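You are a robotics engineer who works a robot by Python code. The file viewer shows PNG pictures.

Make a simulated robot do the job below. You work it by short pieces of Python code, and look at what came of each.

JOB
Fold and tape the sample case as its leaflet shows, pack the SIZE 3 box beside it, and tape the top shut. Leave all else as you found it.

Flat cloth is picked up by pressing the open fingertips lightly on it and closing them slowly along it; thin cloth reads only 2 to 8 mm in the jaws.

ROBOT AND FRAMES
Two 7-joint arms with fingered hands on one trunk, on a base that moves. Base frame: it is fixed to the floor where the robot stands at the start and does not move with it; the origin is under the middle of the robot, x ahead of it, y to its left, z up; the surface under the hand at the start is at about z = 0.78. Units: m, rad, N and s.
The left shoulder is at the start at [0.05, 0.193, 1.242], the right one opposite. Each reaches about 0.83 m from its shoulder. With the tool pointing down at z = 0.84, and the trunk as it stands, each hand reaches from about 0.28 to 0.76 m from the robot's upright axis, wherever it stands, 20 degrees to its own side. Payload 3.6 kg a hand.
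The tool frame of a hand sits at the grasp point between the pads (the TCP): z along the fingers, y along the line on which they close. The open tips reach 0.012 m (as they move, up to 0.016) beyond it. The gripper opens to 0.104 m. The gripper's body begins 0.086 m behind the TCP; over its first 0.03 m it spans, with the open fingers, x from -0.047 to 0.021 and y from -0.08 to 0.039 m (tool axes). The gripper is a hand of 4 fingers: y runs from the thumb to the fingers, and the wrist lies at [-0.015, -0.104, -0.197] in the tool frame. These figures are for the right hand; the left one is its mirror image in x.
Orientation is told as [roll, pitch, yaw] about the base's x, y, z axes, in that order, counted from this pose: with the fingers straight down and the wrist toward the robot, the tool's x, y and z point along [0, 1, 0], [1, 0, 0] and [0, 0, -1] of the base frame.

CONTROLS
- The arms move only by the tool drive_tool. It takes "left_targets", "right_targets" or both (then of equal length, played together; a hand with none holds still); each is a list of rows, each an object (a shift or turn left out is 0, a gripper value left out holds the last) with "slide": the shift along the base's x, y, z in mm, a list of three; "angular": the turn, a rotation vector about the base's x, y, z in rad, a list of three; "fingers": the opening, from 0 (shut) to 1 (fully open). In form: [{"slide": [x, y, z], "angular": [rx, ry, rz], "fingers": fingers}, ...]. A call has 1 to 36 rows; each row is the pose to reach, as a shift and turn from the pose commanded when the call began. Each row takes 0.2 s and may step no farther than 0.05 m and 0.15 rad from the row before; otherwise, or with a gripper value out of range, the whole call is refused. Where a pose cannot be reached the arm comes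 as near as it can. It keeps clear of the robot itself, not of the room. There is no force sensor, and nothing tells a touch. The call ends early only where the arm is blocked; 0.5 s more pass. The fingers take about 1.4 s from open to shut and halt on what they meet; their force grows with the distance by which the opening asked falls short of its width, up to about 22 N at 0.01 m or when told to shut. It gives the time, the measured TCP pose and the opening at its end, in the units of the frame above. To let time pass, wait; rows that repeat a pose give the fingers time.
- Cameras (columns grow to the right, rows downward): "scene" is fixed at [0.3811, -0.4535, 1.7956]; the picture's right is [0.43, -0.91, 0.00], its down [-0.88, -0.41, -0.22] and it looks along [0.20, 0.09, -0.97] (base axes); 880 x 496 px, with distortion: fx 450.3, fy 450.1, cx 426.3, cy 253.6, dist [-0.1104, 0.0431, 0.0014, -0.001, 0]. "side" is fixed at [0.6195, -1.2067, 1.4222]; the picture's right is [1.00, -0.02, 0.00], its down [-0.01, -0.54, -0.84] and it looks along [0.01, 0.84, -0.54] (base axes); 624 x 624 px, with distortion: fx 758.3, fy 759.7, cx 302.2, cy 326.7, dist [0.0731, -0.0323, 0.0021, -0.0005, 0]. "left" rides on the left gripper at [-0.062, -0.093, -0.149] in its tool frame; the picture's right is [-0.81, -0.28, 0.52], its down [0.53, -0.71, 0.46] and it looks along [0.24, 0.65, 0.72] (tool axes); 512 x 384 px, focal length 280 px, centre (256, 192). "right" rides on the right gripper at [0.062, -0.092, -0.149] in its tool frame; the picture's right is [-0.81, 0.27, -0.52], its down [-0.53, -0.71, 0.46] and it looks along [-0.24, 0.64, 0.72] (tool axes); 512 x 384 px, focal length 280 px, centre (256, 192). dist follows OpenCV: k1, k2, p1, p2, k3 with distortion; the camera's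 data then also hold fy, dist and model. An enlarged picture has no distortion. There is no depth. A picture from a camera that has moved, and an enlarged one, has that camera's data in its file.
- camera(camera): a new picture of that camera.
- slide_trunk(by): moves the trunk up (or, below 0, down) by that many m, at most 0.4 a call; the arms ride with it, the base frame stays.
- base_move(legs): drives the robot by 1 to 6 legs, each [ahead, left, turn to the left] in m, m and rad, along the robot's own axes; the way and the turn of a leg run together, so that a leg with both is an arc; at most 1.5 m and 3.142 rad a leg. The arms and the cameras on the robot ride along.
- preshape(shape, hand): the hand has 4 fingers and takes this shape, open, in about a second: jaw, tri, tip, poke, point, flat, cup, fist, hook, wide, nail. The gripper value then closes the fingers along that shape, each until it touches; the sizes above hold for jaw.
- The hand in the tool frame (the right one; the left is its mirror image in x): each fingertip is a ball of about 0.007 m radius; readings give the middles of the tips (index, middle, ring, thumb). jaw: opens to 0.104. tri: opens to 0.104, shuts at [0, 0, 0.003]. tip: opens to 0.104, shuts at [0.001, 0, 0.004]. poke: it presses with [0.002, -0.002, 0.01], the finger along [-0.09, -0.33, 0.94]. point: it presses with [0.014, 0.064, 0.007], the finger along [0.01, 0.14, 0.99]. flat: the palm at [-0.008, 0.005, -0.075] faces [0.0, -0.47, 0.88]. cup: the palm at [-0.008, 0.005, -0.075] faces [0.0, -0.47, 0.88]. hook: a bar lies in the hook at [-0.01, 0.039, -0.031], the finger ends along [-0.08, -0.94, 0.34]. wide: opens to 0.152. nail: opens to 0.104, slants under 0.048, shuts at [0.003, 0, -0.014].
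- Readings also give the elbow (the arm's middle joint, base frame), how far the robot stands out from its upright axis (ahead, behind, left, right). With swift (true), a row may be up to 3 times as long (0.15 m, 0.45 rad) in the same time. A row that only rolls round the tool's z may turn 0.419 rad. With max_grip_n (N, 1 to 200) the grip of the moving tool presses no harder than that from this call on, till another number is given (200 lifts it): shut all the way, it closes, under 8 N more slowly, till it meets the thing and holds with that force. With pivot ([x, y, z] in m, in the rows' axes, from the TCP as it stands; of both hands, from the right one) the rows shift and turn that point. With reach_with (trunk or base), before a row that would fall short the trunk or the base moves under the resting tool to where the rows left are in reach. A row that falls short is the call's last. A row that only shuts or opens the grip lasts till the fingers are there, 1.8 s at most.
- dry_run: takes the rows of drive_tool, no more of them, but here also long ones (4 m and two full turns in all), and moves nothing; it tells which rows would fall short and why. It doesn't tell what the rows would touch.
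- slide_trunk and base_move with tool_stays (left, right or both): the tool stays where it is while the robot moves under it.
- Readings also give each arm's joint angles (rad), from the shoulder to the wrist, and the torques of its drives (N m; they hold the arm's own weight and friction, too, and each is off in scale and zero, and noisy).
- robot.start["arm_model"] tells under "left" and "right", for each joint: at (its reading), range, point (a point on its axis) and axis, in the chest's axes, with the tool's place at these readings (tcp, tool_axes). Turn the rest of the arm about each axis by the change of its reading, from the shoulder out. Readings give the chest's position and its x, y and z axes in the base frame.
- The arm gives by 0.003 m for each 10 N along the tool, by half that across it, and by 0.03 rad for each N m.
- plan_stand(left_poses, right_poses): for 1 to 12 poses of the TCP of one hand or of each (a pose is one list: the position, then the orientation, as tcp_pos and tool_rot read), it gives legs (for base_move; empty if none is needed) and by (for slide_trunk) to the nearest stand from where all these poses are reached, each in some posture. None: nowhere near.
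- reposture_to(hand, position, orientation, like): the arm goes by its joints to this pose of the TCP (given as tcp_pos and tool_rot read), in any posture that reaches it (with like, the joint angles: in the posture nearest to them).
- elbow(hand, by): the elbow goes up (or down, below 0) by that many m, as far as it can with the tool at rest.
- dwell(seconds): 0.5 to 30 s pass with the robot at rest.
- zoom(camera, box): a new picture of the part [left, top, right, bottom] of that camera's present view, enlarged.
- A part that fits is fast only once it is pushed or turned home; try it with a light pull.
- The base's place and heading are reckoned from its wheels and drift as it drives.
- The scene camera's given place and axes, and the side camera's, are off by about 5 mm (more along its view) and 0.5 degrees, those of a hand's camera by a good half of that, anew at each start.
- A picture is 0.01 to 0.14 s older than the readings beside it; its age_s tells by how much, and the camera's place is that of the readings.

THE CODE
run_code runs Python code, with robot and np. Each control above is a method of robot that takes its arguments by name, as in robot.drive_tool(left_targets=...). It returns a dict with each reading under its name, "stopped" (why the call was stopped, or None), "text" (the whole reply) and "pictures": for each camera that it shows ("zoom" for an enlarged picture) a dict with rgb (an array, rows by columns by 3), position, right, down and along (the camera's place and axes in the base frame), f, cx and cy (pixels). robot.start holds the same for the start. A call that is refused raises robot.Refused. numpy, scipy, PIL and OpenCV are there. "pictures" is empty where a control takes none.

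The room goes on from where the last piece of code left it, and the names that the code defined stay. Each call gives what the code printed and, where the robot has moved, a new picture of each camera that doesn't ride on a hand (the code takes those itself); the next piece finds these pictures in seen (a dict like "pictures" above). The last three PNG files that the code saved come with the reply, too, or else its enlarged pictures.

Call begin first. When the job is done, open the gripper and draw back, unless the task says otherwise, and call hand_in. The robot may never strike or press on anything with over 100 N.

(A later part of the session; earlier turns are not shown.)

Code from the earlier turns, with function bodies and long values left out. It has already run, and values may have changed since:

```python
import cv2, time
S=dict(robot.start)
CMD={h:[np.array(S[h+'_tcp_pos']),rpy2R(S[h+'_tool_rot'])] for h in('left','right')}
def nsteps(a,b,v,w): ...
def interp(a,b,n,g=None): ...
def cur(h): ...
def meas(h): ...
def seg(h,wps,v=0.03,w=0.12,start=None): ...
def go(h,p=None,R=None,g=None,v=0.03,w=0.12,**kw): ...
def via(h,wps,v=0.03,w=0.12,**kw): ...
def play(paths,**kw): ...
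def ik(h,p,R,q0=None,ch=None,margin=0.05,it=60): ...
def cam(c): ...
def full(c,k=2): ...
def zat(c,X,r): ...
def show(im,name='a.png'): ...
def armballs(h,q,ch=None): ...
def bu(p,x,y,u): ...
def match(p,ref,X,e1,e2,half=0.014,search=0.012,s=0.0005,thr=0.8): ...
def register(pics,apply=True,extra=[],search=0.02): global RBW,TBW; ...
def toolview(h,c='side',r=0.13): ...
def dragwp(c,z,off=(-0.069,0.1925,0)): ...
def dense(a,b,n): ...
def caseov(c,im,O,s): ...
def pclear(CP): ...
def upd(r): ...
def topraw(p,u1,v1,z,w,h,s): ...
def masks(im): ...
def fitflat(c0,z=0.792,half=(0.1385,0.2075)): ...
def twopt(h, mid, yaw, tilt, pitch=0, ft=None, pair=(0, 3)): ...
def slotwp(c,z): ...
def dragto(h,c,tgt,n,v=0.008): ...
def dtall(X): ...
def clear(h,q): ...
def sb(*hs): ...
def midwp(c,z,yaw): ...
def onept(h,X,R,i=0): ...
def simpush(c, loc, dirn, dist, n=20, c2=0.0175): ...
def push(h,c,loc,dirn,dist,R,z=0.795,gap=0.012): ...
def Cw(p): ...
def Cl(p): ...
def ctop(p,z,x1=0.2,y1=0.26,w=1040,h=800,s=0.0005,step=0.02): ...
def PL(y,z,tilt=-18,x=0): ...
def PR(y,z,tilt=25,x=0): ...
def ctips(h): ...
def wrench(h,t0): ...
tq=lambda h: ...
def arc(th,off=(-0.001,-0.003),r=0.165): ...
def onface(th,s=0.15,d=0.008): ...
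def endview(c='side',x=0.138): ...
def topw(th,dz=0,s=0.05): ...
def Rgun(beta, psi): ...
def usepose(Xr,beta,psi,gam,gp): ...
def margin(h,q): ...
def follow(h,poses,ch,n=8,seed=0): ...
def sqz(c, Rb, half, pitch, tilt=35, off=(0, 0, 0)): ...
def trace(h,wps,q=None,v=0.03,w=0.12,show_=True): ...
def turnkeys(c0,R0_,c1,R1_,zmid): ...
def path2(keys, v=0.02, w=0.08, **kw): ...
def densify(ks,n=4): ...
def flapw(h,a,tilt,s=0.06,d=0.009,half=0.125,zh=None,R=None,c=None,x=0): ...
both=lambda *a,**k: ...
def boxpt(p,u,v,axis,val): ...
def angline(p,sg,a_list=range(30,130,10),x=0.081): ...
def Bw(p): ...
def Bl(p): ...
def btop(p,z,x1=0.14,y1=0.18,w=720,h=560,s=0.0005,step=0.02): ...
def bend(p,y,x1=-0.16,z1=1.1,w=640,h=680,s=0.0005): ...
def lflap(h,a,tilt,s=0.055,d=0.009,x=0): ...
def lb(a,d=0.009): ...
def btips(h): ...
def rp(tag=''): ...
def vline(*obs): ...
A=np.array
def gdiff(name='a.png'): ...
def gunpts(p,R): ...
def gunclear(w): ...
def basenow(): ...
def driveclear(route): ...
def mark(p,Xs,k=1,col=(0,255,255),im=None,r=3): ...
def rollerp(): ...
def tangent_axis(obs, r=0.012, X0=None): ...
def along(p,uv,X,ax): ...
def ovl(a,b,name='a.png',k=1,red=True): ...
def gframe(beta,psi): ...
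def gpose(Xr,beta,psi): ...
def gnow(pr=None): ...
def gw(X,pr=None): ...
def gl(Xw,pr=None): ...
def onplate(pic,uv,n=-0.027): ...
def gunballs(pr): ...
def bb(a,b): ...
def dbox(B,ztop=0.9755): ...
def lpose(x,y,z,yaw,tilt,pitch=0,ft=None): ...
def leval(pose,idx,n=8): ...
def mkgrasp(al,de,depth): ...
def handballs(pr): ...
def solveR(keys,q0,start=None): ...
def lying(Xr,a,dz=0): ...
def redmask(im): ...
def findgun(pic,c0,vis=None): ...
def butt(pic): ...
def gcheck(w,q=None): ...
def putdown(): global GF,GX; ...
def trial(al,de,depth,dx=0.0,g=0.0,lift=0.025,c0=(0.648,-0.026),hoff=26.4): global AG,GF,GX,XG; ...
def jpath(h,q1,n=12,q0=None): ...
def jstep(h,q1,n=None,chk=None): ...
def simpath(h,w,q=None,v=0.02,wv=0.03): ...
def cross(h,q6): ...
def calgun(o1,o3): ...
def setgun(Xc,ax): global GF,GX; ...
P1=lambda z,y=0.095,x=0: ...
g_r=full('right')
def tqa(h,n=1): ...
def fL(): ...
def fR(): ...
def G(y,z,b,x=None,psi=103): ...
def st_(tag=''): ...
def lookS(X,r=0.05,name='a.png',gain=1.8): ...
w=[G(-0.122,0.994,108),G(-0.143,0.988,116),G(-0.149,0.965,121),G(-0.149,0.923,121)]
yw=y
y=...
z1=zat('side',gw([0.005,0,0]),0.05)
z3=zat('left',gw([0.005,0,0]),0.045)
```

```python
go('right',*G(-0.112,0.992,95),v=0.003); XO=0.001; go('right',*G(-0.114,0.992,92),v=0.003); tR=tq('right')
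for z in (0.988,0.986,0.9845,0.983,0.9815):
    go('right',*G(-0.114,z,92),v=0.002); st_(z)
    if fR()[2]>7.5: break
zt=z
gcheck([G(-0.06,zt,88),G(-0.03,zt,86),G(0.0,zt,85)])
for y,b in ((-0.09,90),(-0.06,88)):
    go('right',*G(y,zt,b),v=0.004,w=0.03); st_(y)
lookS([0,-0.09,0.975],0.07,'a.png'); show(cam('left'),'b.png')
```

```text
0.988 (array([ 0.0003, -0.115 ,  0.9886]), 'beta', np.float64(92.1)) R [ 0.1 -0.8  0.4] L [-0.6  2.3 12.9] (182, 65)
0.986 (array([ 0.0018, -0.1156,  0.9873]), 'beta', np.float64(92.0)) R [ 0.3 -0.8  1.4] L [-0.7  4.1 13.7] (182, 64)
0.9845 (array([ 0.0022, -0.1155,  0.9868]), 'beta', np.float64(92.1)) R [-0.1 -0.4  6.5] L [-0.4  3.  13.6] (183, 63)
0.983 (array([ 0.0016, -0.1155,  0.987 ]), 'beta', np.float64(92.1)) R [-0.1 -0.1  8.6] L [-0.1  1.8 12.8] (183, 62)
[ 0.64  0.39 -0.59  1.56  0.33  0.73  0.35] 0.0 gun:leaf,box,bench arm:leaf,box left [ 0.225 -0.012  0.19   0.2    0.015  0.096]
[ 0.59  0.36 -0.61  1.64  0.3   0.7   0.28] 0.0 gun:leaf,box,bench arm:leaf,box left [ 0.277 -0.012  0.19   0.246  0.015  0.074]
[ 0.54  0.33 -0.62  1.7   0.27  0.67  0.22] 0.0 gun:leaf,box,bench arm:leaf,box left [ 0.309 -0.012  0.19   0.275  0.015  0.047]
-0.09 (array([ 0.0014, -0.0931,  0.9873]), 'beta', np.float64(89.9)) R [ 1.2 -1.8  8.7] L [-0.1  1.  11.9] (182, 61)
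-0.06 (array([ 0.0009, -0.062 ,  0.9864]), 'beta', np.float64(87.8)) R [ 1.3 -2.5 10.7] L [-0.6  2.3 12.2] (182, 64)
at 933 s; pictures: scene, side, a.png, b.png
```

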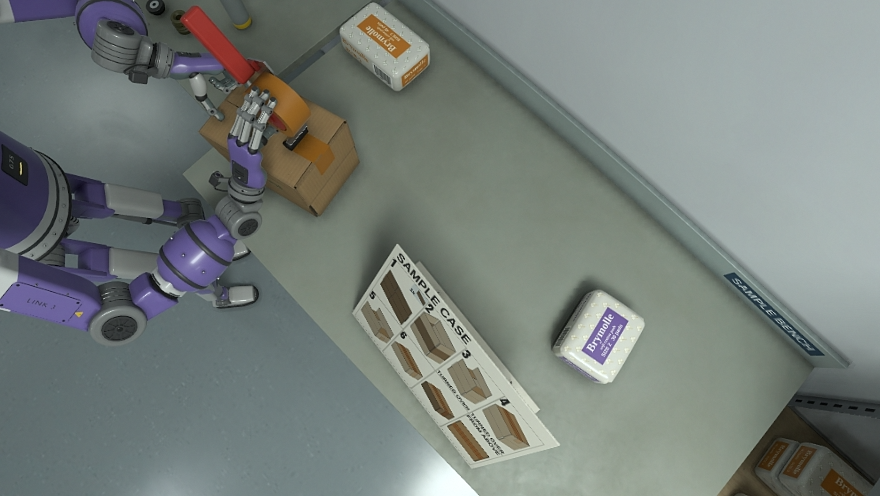

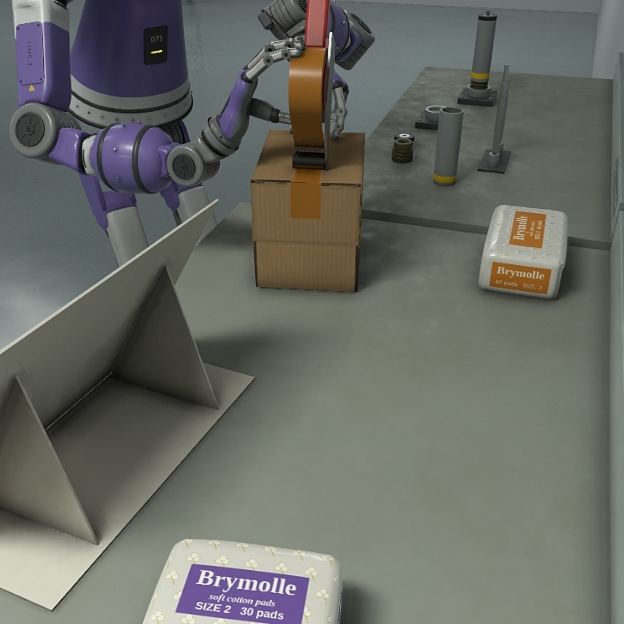

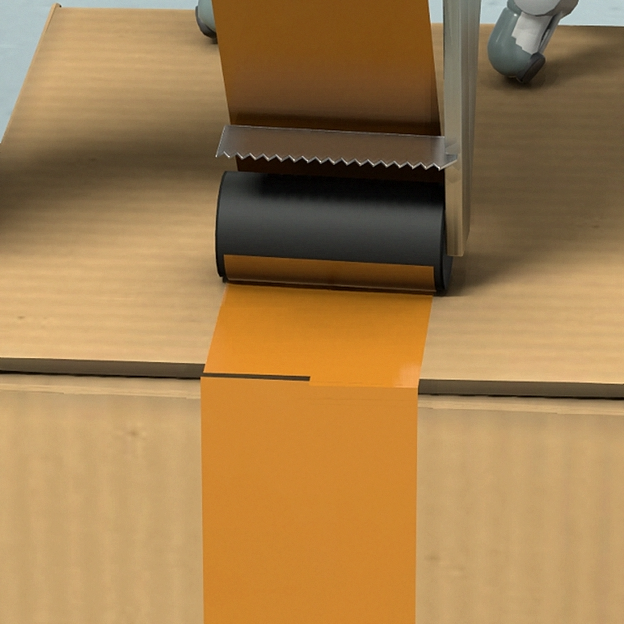

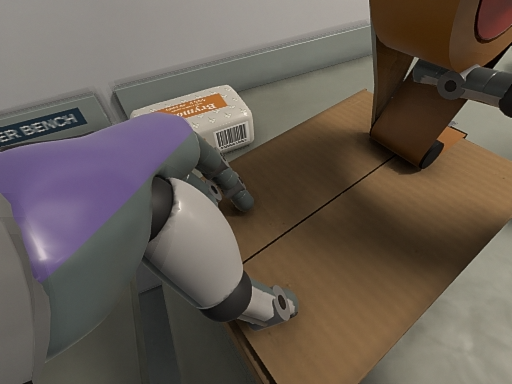

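```python
for y,b in ((-0.035,88),(-0.008,88)):
    go('right',*G(y,zt,b),v=0.004,w=0.03); st_(y)
lookS([0,-0.06,0.975],0.09,'a.png')
P2=lambda z,y=0.045,x=0.068:lpose(x,y,z,-90,-33,-8)
def lcheck(w,RBs=None,q=None):
    q=A(S['left_joint angles'] if q is None else q); a=cur('left'); RBs=RBs or [np.vstack([armballs('right',S['right_joint angles']),gunballs(meas('right'))])]
    for b in w:
        m=[9]*2; e_=0; s_=0
        for p,R,_ in interp(a,b,max(4,nsteps(a,b,0.02,0.08))):
            q1,e=ik('left',p,R,q,margin=0.03); s_=max(s_,np.abs(q1-q).max()); q=q1; e_=max(e_,e); B_=armballs('left',q)
            m=np.minimum(m,[min(bb(B_,r)[0] for r in RBs),clear('left',q)])
        a=b; print(q.round(2),round(e_,3),round(s_,2),'right,leaf/tall',np.round(m,3),'el',Bl(B_[4,:3]).round(2))
    return q
wl=[P1(1.0,0.11),lpose(0.05,0.13,1.015,-50,-30,-3),P2(1.01,0.08,0.085),P2(0.992)]; qL=lcheck(wl)
KEY2=[(0.0,zt,88),(0.06,zt,82),(0.1265,zt,76),(0.137,0.975,72),(0.137,0.92,72),(0.142,0.92,88),(0.16,0.915,105)]
SR=solveR(KEY2,S['right_joint angles'],cur('right')); BL=armballs('left',qL)
for k,(q,wp,e,s_) in zip(KEY2,SR): print(k,q.round(2),round(e,3),'hand-box',dbox(handballs(wp)),'gun-box',dbox(gunballs(wp)[3:]),'left',bb(BL,np.vstack([armballs('right',q),gunballs(wp)])))
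```

```text
-0.035 (array([ 0.002 , -0.0379,  0.9866]), 'beta', np.float64(87.7)) R [ 1.4 -3.7 11.2] L [-0.4  2.5 11.5] (181, 64)
-0.008 (array([ 0.0009, -0.0117,  0.9874]), 'beta', np.float64(87.8)) R [ 1.8 -4.4  9.9] L [-0.1  1.5 11.2] (182, 63)
[ 0.88  0.76 -0.84  2.43  0.31 -1.61  1.71] 0.0 0.02 right,leaf/tall [0.064 0.19 ] el [0.04 0.5  1.06]
[ 0.92  1.14 -0.74  2.21  0.98 -0.87  1.04] 0.0 0.15 right,leaf/tall [0.067 0.2  ] el [0.06 0.58 1.15]
[ 1.19  0.79 -0.79  1.44  1.86 -1.16 -0.32] 0.0 0.18 right,leaf/tall [0.047 0.166] el [0.08 0.47 1.12]
[ 1.21  0.69 -0.83  1.39  1.8  -1.11 -0.3 ] 0.0 0.02 right,leaf/tall [0.028 0.166] el [0.07 0.44 1.11]
(0.0, 0.983, 88) [ 0.52  0.32 -0.6   1.7   0.29  0.65  0.24] 0.0 hand-box (0.03, 6) gun-box (0.015, 27) left (0.029, 14, 67)
(0.06, 0.983, 82) [ 0.45  0.27 -0.68  1.8   0.2   0.62  0.11] 0.0 hand-box (0.029, 6) gun-box (0.014, 27) left (0.032, 15, 49)
(0.1265, 0.983, 76) [ 0.38  0.2  -0.78  1.85  0.08  0.59 -0.03] 0.0 hand-box (0.029, 6) gun-box (0.017, 27) left (0.035, 15, 66)
(0.137, 0.975, 72) [ 0.38  0.2  -0.81  1.83  0.04  0.61 -0.07] 0.0 hand-box (0.027, 6) gun-box (0.011, 46) left (0.042, 15, 66)
(0.137, 0.92, 72) [ 0.37  0.19 -0.83  1.64  0.03  0.8  -0.08] 0.0 hand-box (0.014, 4) gun-box (0.004, 46) left (0.034, 5, 43)
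(0.142, 0.92, 88) [ 0.31  0.13 -0.77  1.65  0.17  0.79  0.01] 0.0 hand-box (0.012, 4) gun-box (0.0, 51) left (0.036, 15, 75)
(0.16, 0.915, 105) [ 0.24  0.05 -0.72  1.64  0.31  0.78  0.09] 0.0 hand-box (0.012, 4) gun-box (-0.002, 53) left (0.031, 15, 33)
at 937 s; pictures: scene, side, a.png
```

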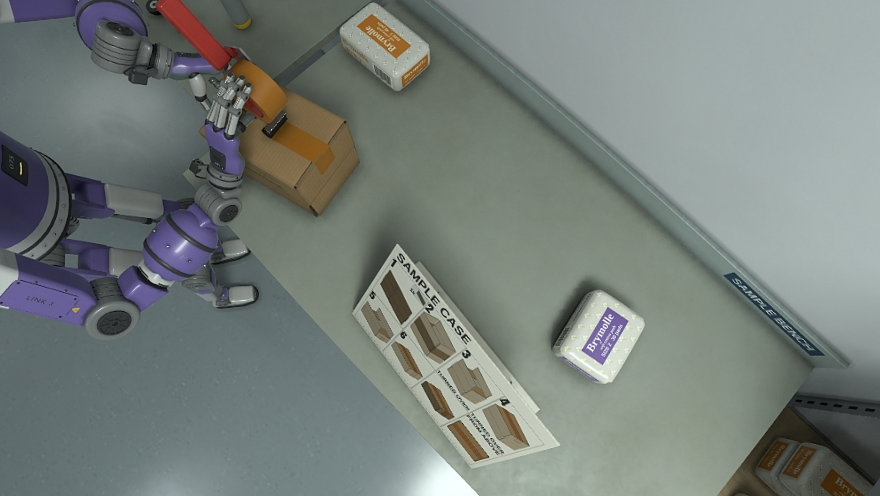

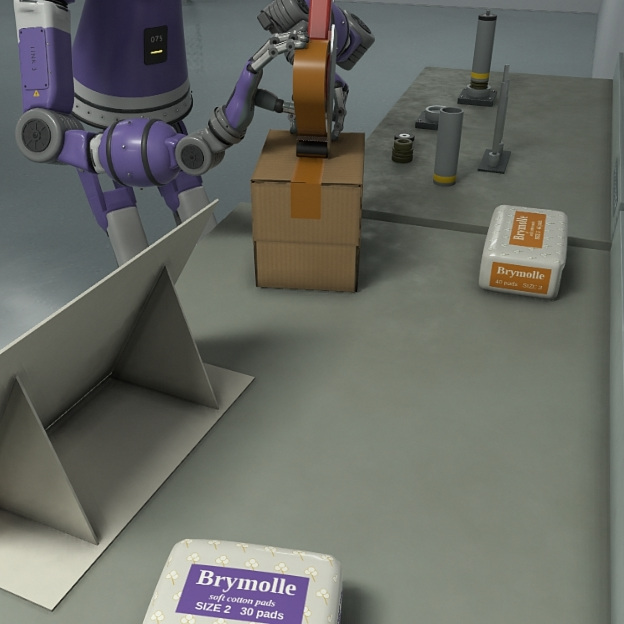

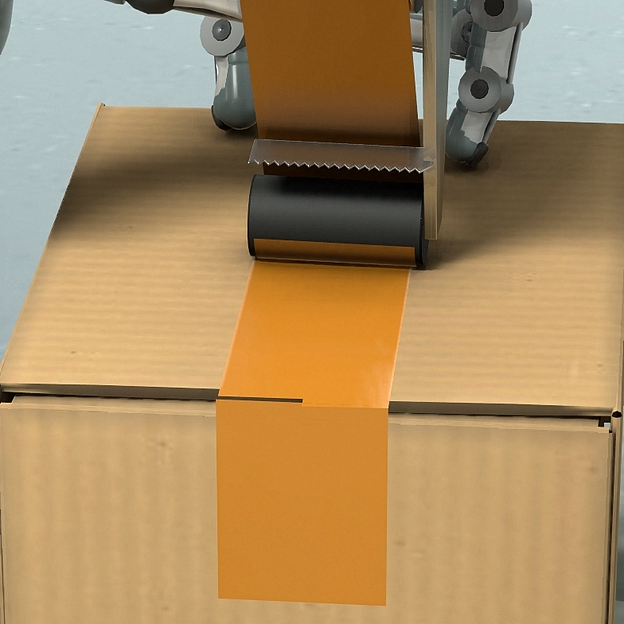

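```python
def lvia(w,v=0.015,wv=0.07): play({'left':seg('left',w,v,wv),'right':[(CMD['right'][0],CMD['right'][1],None)]})
lvia([P1(0.99)],0.004); lvia(wl); upd(robot.dwell(seconds=0.5)); tL=tq('left'); sb('left'); st_()
for z in (0.986,0.983,0.981,0.979,0.977,0.975):
    lvia([P2(z)],0.002); print(z,btips('left')[[0,3]].ravel(),fL())
    if fL()[2]>14: break
zp=z; show(full('left'),'a.png'); lookS([0,-0.03,0.975],0.12,'b.png')
```

```text
left p [0.6647 0.3073 0.9941] err mm [-0.2  0.9 -1. ] rot err [-0.1  0.   0.1] open 0.0656 q [1.192, 0.682, -0.799, 1.386, 1.784, -1.124, -0.302] el [0.574 0.688 1.109]
t 944.0 base [0.167 0.501] -31.7 chest [0.188 0.49  1.262] bow 18.5 trunk [-0.481, 0.055]
clearance L,R 0.165 0.287
 (array([ 0.0007, -0.0108,  0.9872]), 'beta', np.float64(88.1)) R [ 1.8 -3.2 11.5] L [0. 0. 0.] (182, 63)
0.986 [0.0706 0.0069 0.9944 0.0695 0.0836 0.9826] [1.8 1.6 5.1]
0.983 [0.0702 0.007  0.9942 0.0683 0.0832 0.9847] [2.  1.2 9. ]
0.981 [0.0698 0.0064 0.994  0.068  0.0827 0.9848] [ 2.1  2.1 12.8]
0.979 [0.0692 0.0073 0.9936 0.0674 0.0835 0.9844] [ 2.3  2.3 16. ]
at 947 s; pictures: scene, side, a.png, b.png
```

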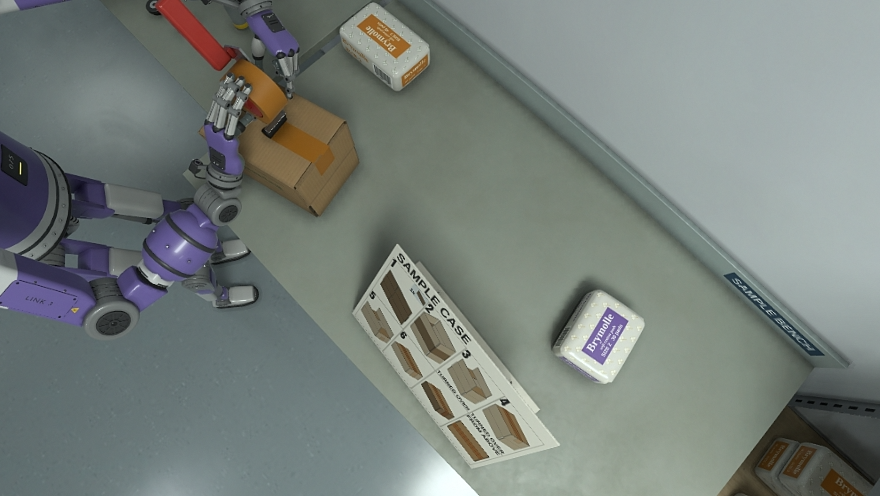

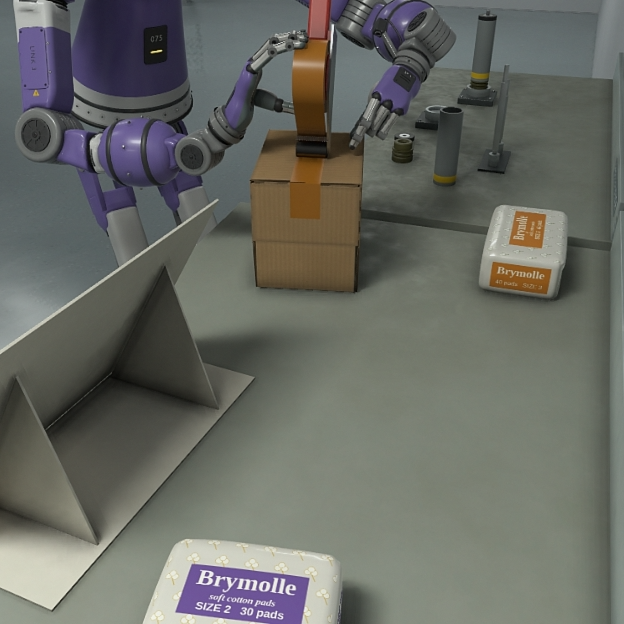

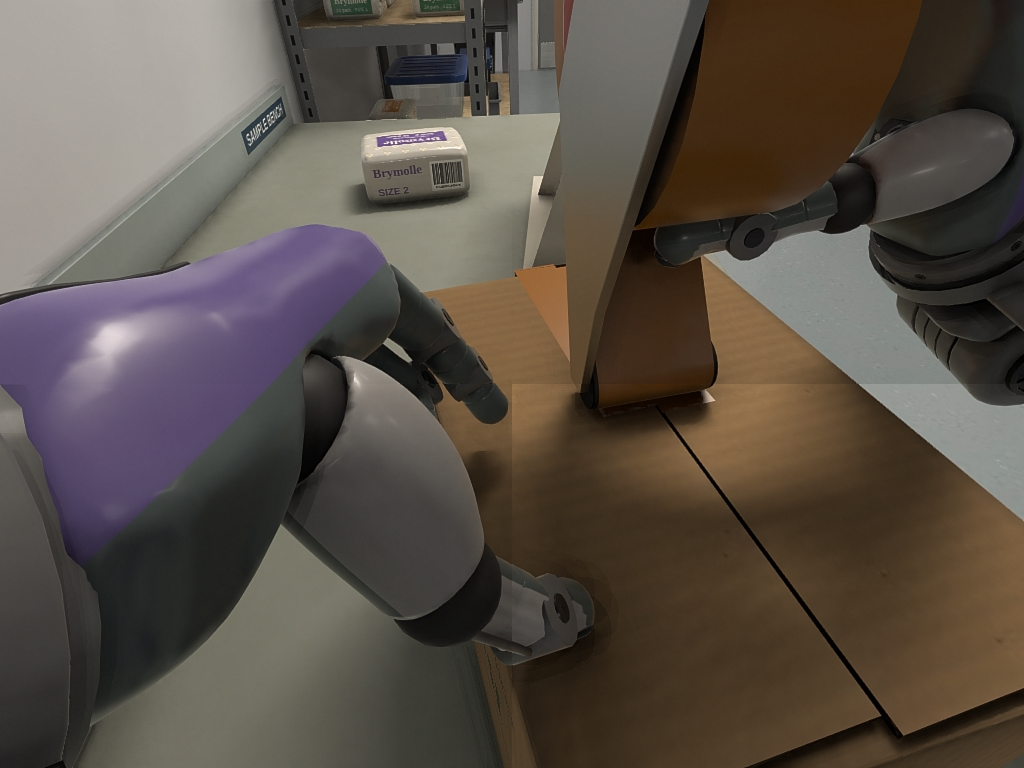

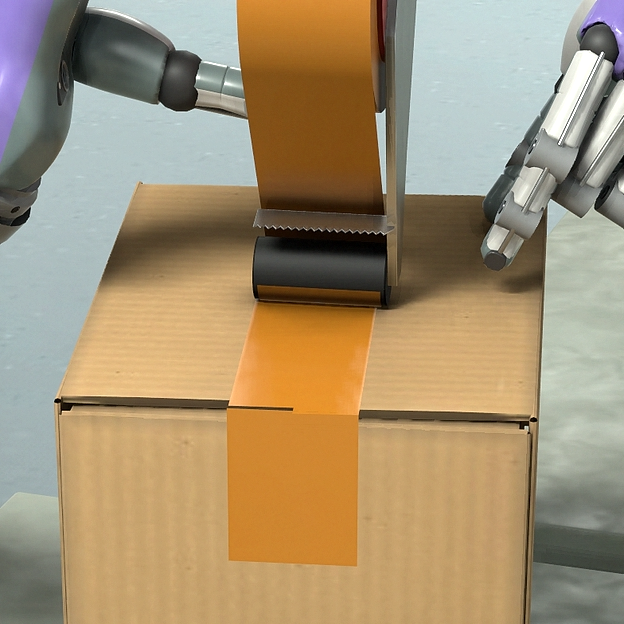

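```python
lvia([P2(0.992)],0.004)
P2=lambda z,y=0.05,x=0.068:lpose(x,y,z,-90,-30,0)
qL=lcheck([P2(0.992)]); BL=armballs('left',qL); print([bb(BL,np.vstack([armballs('right',q),gunballs(wp)])) for q,wp,e,s_ in SR])
lvia([P2(0.992)],0.004); tL=tq('left')
for z in (0.985,0.982,0.980,0.978,0.976,0.974):
    lvia([P2(z)],0.002); print(z,btips('left')[[0,3]].ravel(),fL())
    if fL()[2]>16: break
zp=z
XO=0.0
for y,b in ((0.025,86),(0.06,83),(0.09,80),(0.115,77)):
    go('right',*G(y,zt,b),v=0.004,w=0.03); st_(y)
lookS([0,0.04,0.975],0.12,'b.png'); show(full('left'),'a.png')
```

```text
[ 1.3   0.68 -0.9   1.4   1.7  -1.18 -0.17] 0.0 0.03 right,leaf/tall [0.028 0.172] el [0.08 0.43 1.13]
[(0.029, 14, 67), (0.031, 15, 50), (0.033, 15, 67), (0.04, 15, 67), (0.031, 5, 43), (0.033, 15, 33), (0.029, 15, 78)]
0.985 [0.0691 0.0117 0.9865 0.0683 0.0885 0.9853] [0.1 0.5 0.8]
0.982 [0.0704 0.0124 0.984  0.0692 0.0903 0.983 ] [0.4 0.4 2.7]
0.98 [0.0708 0.0125 0.9834 0.0695 0.0904 0.9825] [1.2 0.6 6. ]
0.978 [0.068  0.0106 0.9825 0.067  0.0885 0.9824] [0.6 1.2 8.5]
0.976 [0.0672 0.01   0.9817 0.0655 0.0881 0.9826] [ 1.3  2.3 13.2]
0.974 [0.0675 0.01   0.9814 0.0654 0.0883 0.9825] [ 1.   3.3 16.6]
0.025 (array([-0.0001,  0.0227,  0.9867]), 'beta', np.float64(85.8)) R [ 3.  -5.6 11.9] L [ 1.1  3.4 14.3] (182, 66)
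0.06 (array([0.0013, 0.0566, 0.987 ]), 'beta', np.float64(82.6)) R [ 2.6 -6.5 11.4] L [ 1.2  2.8 15.6] (181, 66)
0.09 (array([-0.0007,  0.0877,  0.9866]), 'beta', np.float64(79.5)) R [ 2.5 -7.4 11.6] L [ 1.   2.7 15.5] (181, 66)
0.115 (array([0.0007, 0.1119, 0.987 ]), 'beta', np.float64(76.4)) R [ 2.7 -8.   9.5] L [ 1.1  1.7 15.4] (180, 67)
at 964 s; pictures: scene, side, b.png, a.png
```

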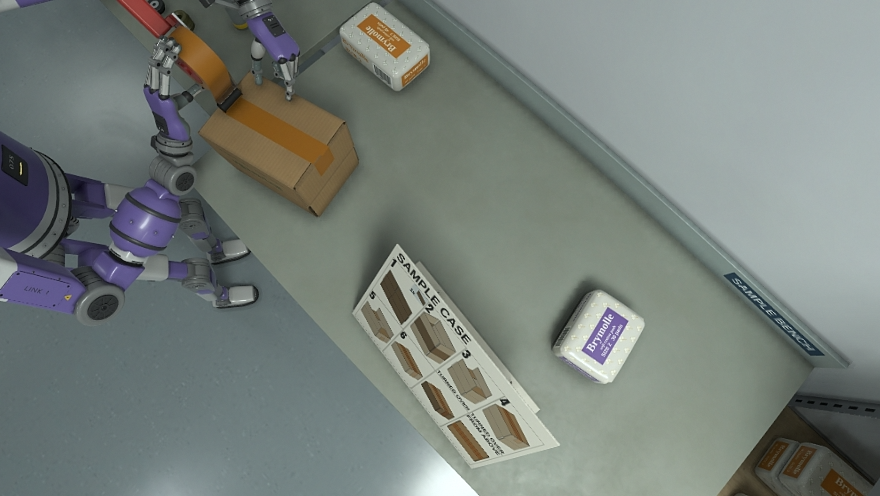

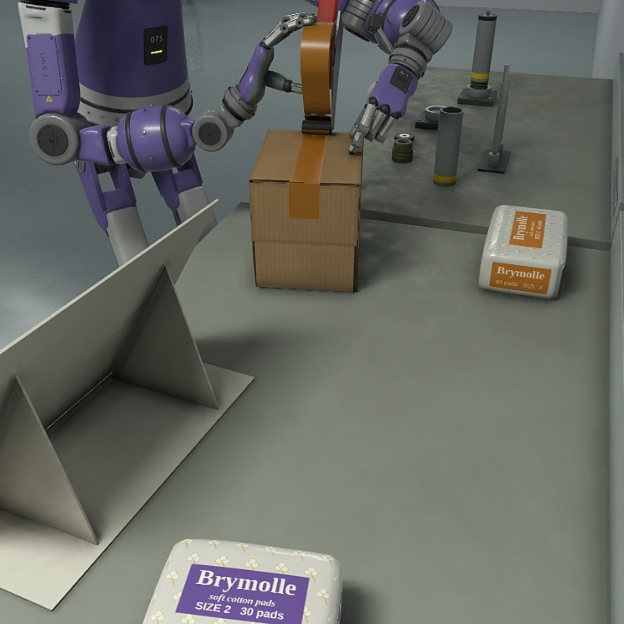

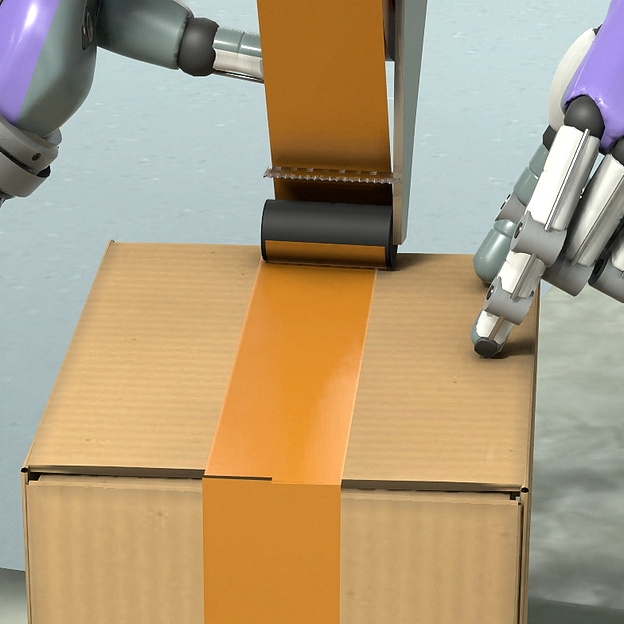

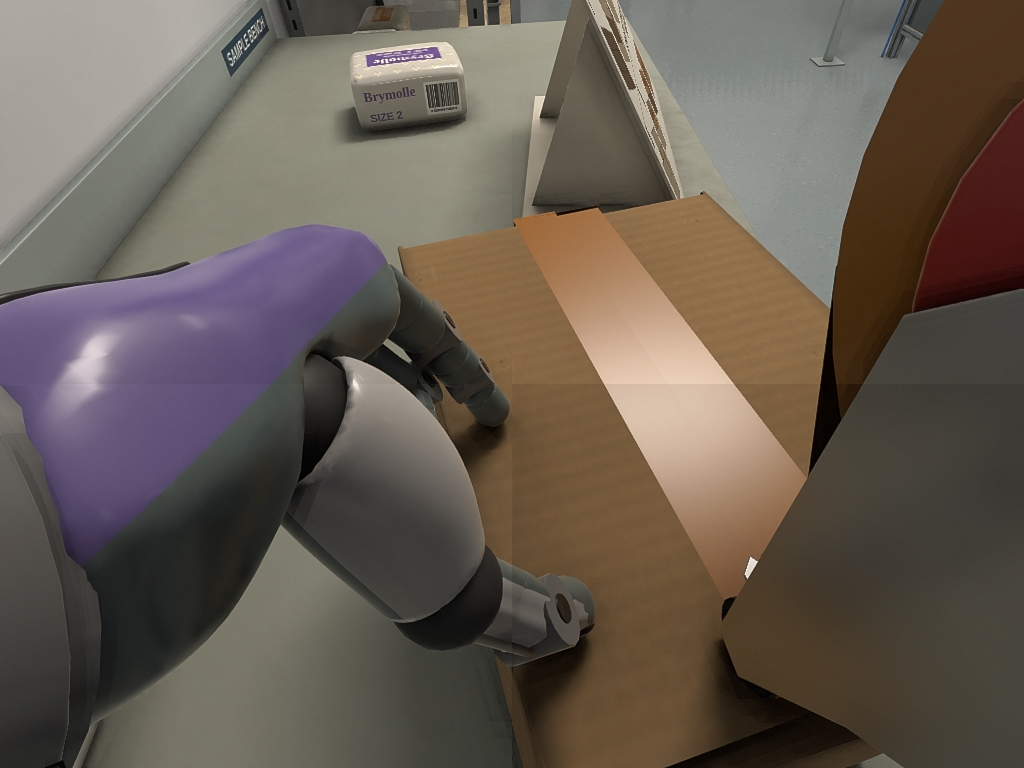

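```python
XO=-0.002
for y,z,b in ((0.123,zt,75),(0.131,0.982,72),(0.139,0.977,70),(0.147,0.964,69)):
    go('right',*G(y,z,b),v=0.003,w=0.03); st_((y,z))
tR=tq('right')
for y in (0.142,0.139,0.137,0.135,0.133,0.131,0.129):
    go('right',*G(y,0.964,69),v=0.002); st_(y)
    if fR()[1]>6: break
ye=y; show(full('left'),'a.png'); show(zat('scene',Bw([0,0.1,0.975]),0.1),'b.png')
```

```text
(0.123, 0.983) (array([-0.0016,  0.1204,  0.9871]), 'beta', np.float64(74.3)) R [ 1.4 -8.5  9.2] L [ 1.2  0.9 15.5] (181, 67)
(0.131, 0.982) (array([-0.0034,  0.1272,  0.9859]), 'beta', np.float64(71.2)) R [ 2.8 -8.8 12.5] L [ 1.6 -0.6 15. ] (180, 67)
(0.139, 0.977) (array([-0.0021,  0.1366,  0.9783]), 'beta', np.float64(69.9)) R [ 1.4 -7.1  0.7] L [ 1.1  1.7 14.8] (191, 65)
(0.147, 0.964) (array([-0.0017,  0.1454,  0.9657]), 'beta', np.float64(69.2)) R [ 0.2 -7.1 -0.4] L [ 0.8  2.1 16. ] (180, 65)
0.142 (array([-0.0016,  0.1423,  0.9645]), 'beta', np.float64(69.7)) R [-0.2  2.7  0.6] L [ 0.7  0.1 14.4] (184, 62)
0.139 (array([-0.003 ,  0.1413,  0.9637]), 'beta', np.float64(70.0)) R [-0.   4.1  0.2] L [ 1.3 -0.7 14.9] (185, 61)
0.137 (array([-0.0011,  0.1401,  0.9642]), 'beta', np.float64(70.2)) R [-0.5  5.4  0.9] L [ 1.3  0.6 15.9] (185, 62)
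0.135 (array([-0.002 ,  0.1361,  0.9638]), 'beta', np.float64(70.3)) R [-0.2  4.9  0.7] L [ 0.9 -1.3 14.9] (186, 59)
0.133 (array([-0.0021,  0.1361,  0.9627]), 'beta', np.float64(70.5)) R [-1.4  6.4  0.1] L [ 0.9 -1.9 15.4] (186, 59)
at 974 s; pictures: scene, side, a.png, b.png
```

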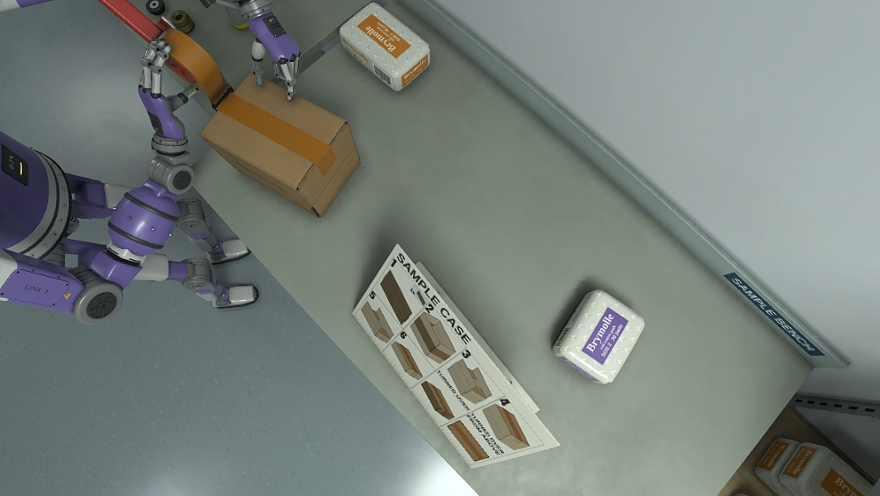

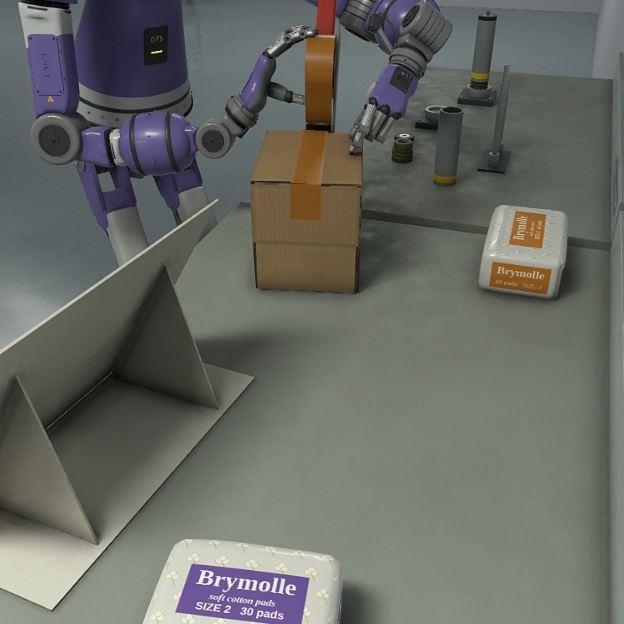

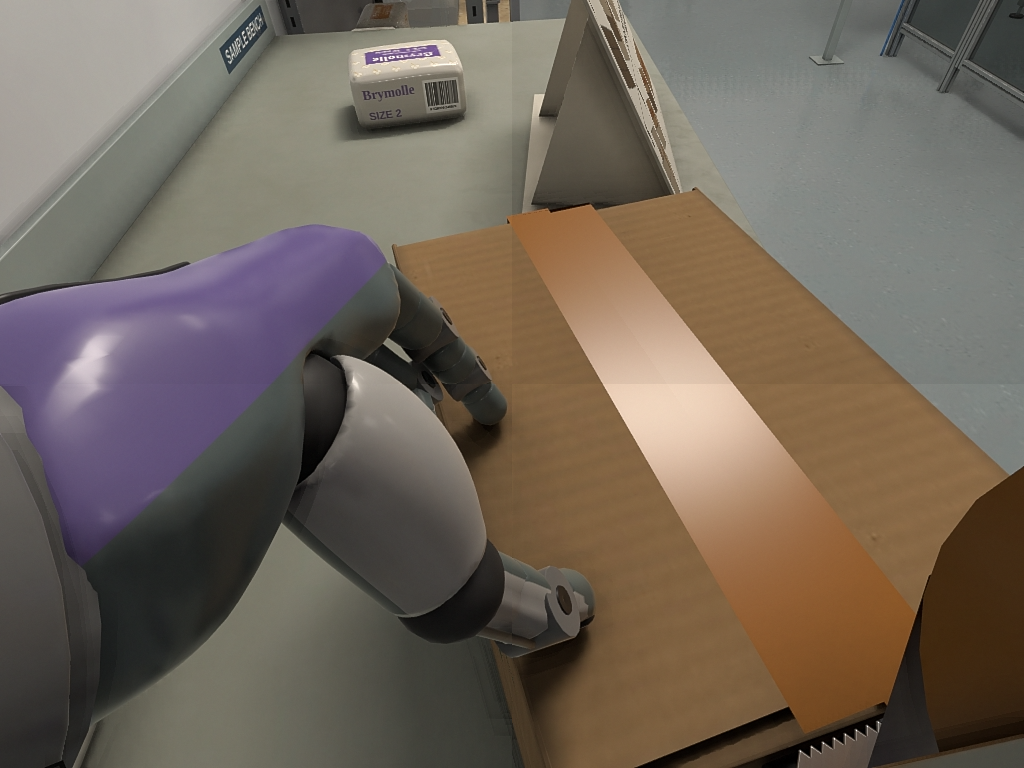

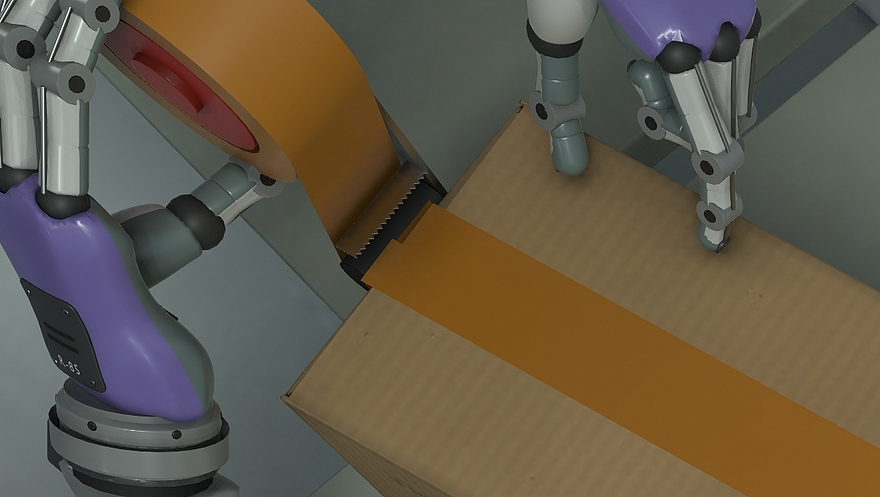

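```python
for z in (0.956,0.948,0.940,0.932,0.923):
    go('right',*G(ye,z,69),v=0.003); st_(z)
    for k in range(2):
        if fR()[1]<5.7: ye-=0.0015; go('right',*G(ye,z,69),v=0.002); st_((ye,z))
show(full('left'),'a.png'); show(zat('scene',Bw([0,0.12,0.975]),0.08),'b.png')
```

```text
0.956 (array([-0.0013,  0.1354,  0.9566]), 'beta', np.float64(70.5)) R [-1.4  6.3  1. ] L [ 0.4 -2.7 15.7] (186, 59)
0.948 (array([-0.0022,  0.1349,  0.9484]), 'beta', np.float64(70.2)) R [-1.2  5.4  1.2] L [ 1.1 -2.7 15.2] (184, 55)
(0.1315, 0.948) (array([-0.003 ,  0.1343,  0.9483]), 'beta', np.float64(70.4)) R [-0.9  6.4  1.3] L [ 2.6 -3.1 15.4] (186, 55)
0.94 (array([-0.0017,  0.1337,  0.9401]), 'beta', np.float64(70.3)) R [-1.   5.4  1.1] L [ 2.3 -2.9 14.4] (184, 55)
(0.13, 0.94) (array([-0.0019,  0.1318,  0.939 ]), 'beta', np.float64(70.1)) R [-0.9  5.8  0.8] L [ 2.6 -2.8 15.3] (188, 55)
0.932 (array([-0.0015,  0.1314,  0.9323]), 'beta', np.float64(70.4)) R [-0.9  6.1  1.3] L [ 2.  -2.  14.7] (186, 55)
0.923 (array([-0.0016,  0.1311,  0.9228]), 'beta', np.float64(70.2)) R [-1.5  5.7  0.9] L [ 1.8 -2.1 15.7] (185, 55)
at 980 s; pictures: scene, side, a.png, b.png
```

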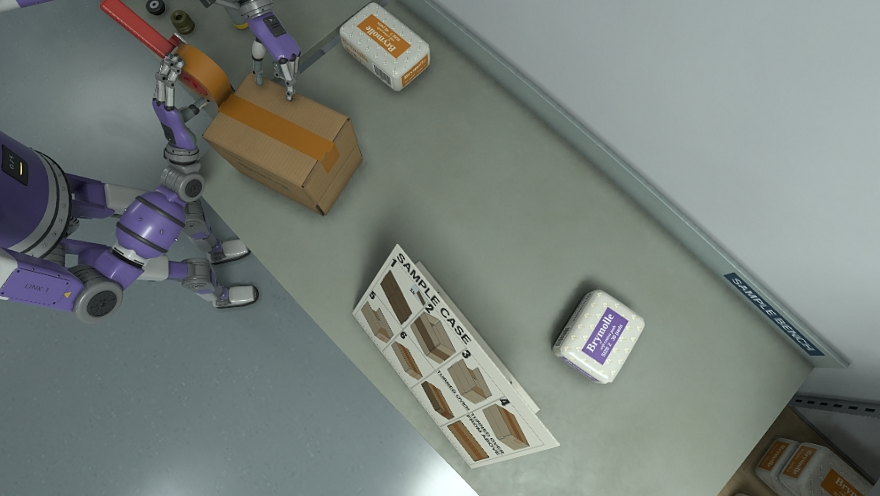

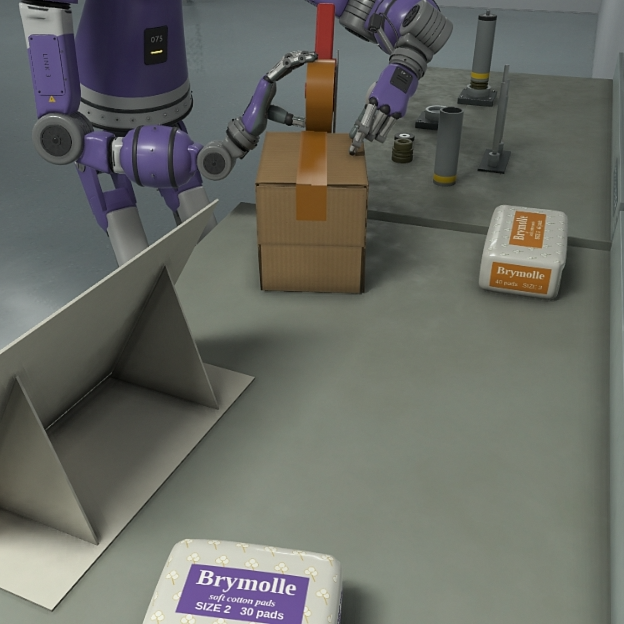

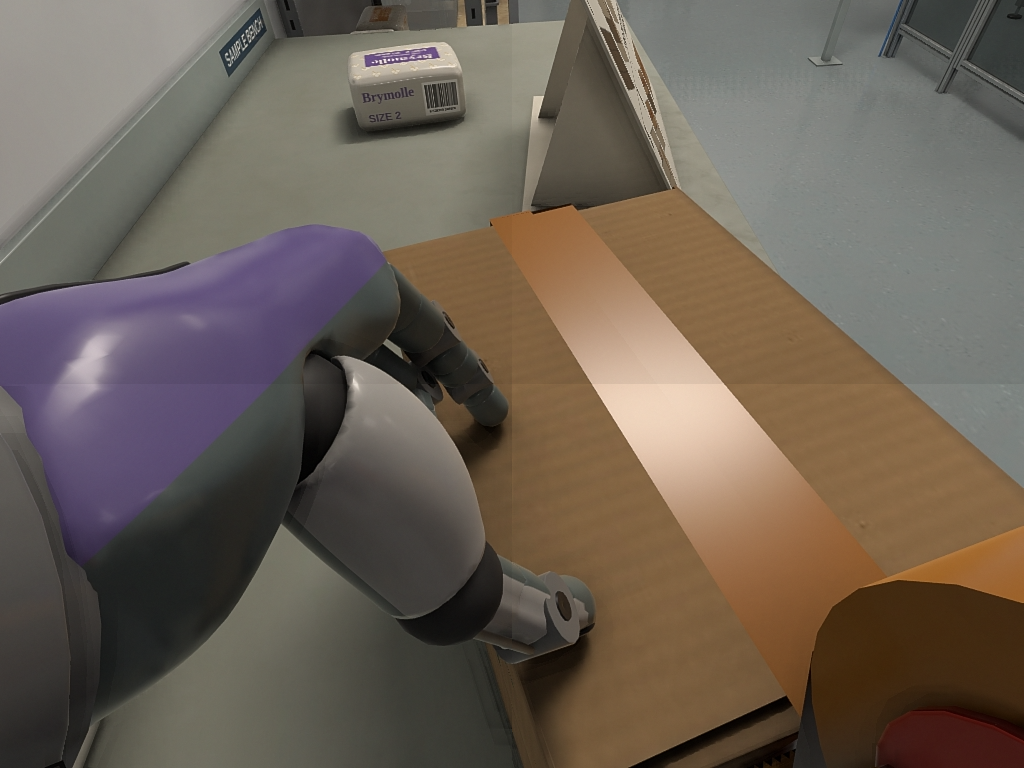

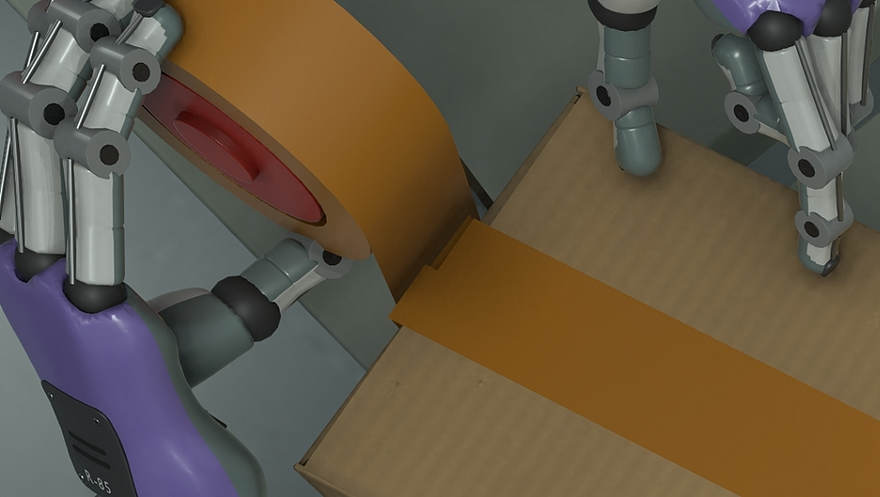

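```python
go('right',*G(0.155,0.923,69),v=0.004); st_()
wl=[P2(1.0),lpose(0.13,0.12,1.0,-90,-30,0),lpose(0.16,0.2,0.98,-100,-35,0)]; q=lcheck(wl); lvia(wl); sb('left')
pl=full('left'); show(np.clip(pl['rgb']*1.5,0,255).astype(np.uint8),'a.png')
```

```text
(array([-0.0014,  0.1524,  0.9236]), 'beta', np.float64(69.1)) R [-0.5 -0.8  0.2] L [ 2.4 -0.7 15.2] (178, 63)
[ 1.3   0.69 -0.89  1.41  1.7  -1.2  -0.15] 0.0 0.01 right,leaf/tall [0.013 0.181] el [0.08 0.43 1.13]
[ 1.27  0.83 -0.82  1.32  1.82 -1.3  -0.35] 0.0 0.04 right,leaf/tall [0.022 0.169] el [0.09 0.47 1.14]
[ 1.27  0.85 -0.8   1.04  1.96 -1.58 -0.7 ] 0.0 0.07 right,leaf/tall [0.05  0.136] el [0.09 0.48 1.14]
left p [0.7208 0.4775 0.9836] err mm [0.9 0.1 0.6] rot err [ 0.1 -0.2 -0.1] open 0.0649 q [1.264, 0.843, -0.785, 1.047, 1.95, -1.585, -0.7] el [0.582 0.728 1.143]
t 986.0 base [0.167 0.501] -31.7 chest [0.189 0.489 1.263] bow 18.7 trunk [-0.481, 0.055]
clearance L,R 0.137 0.31
at 986 s; pictures: scene, side, a.png
```

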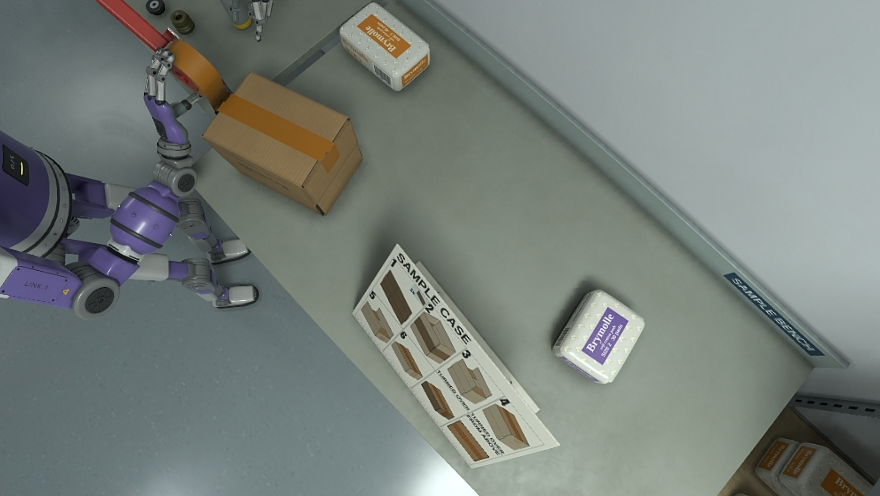

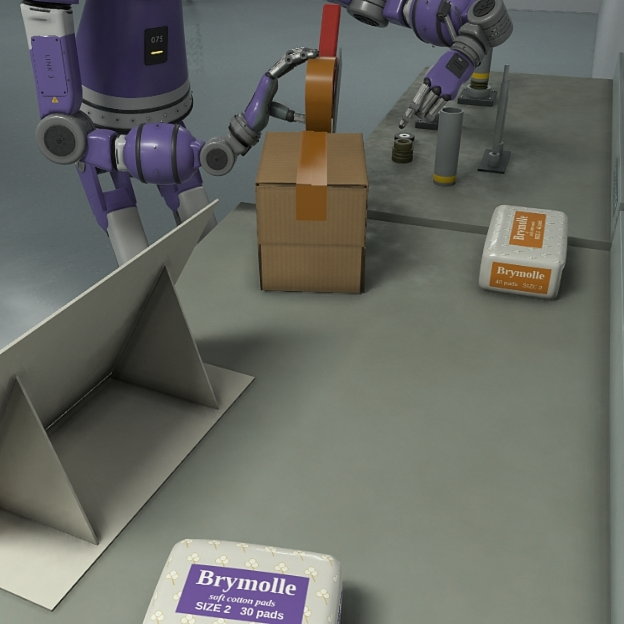

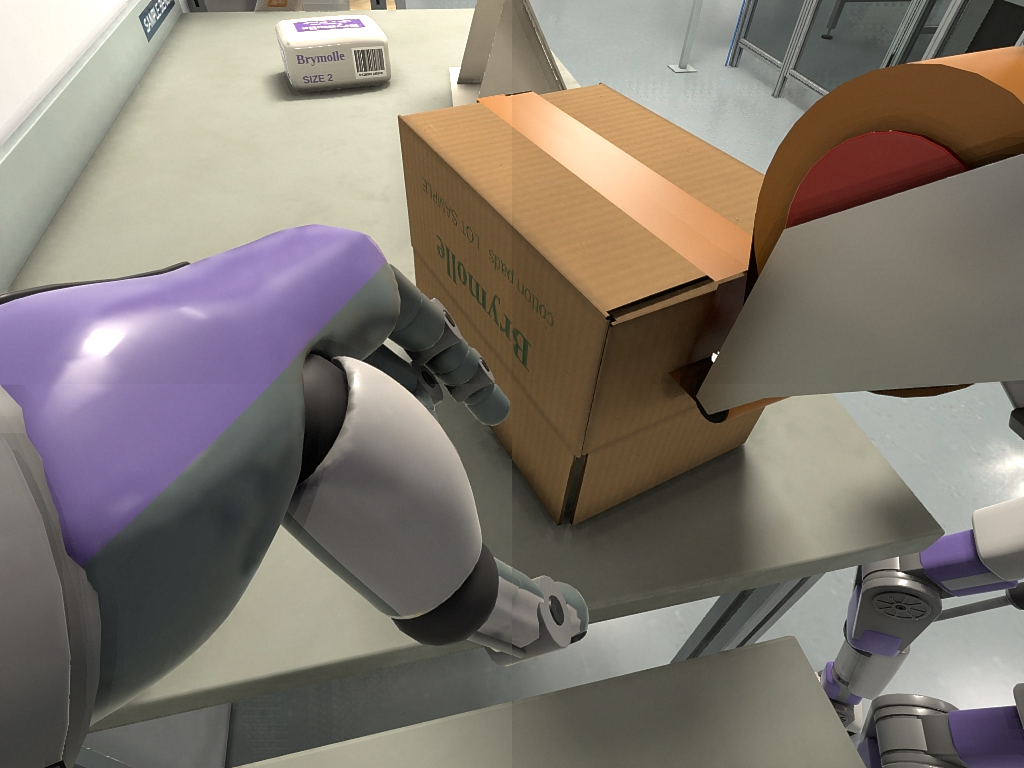

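```python
ps=zat('scene',Bw([0,0,0.975]),0.16); show(btop(ps,0.9755),'a.png'); show(btop(pl,0.9755),'b.png')
z=zat('left',Bw([0.0,0.135,0.93]),0.05); show(cv2.resize(np.clip(z['rgb']*2.5,0,255).astype(np.uint8),None,fx=1.6,fy=1.6),'c.png')
```

```text
at 986 s; pictures: a.png, b.png, c.png
```

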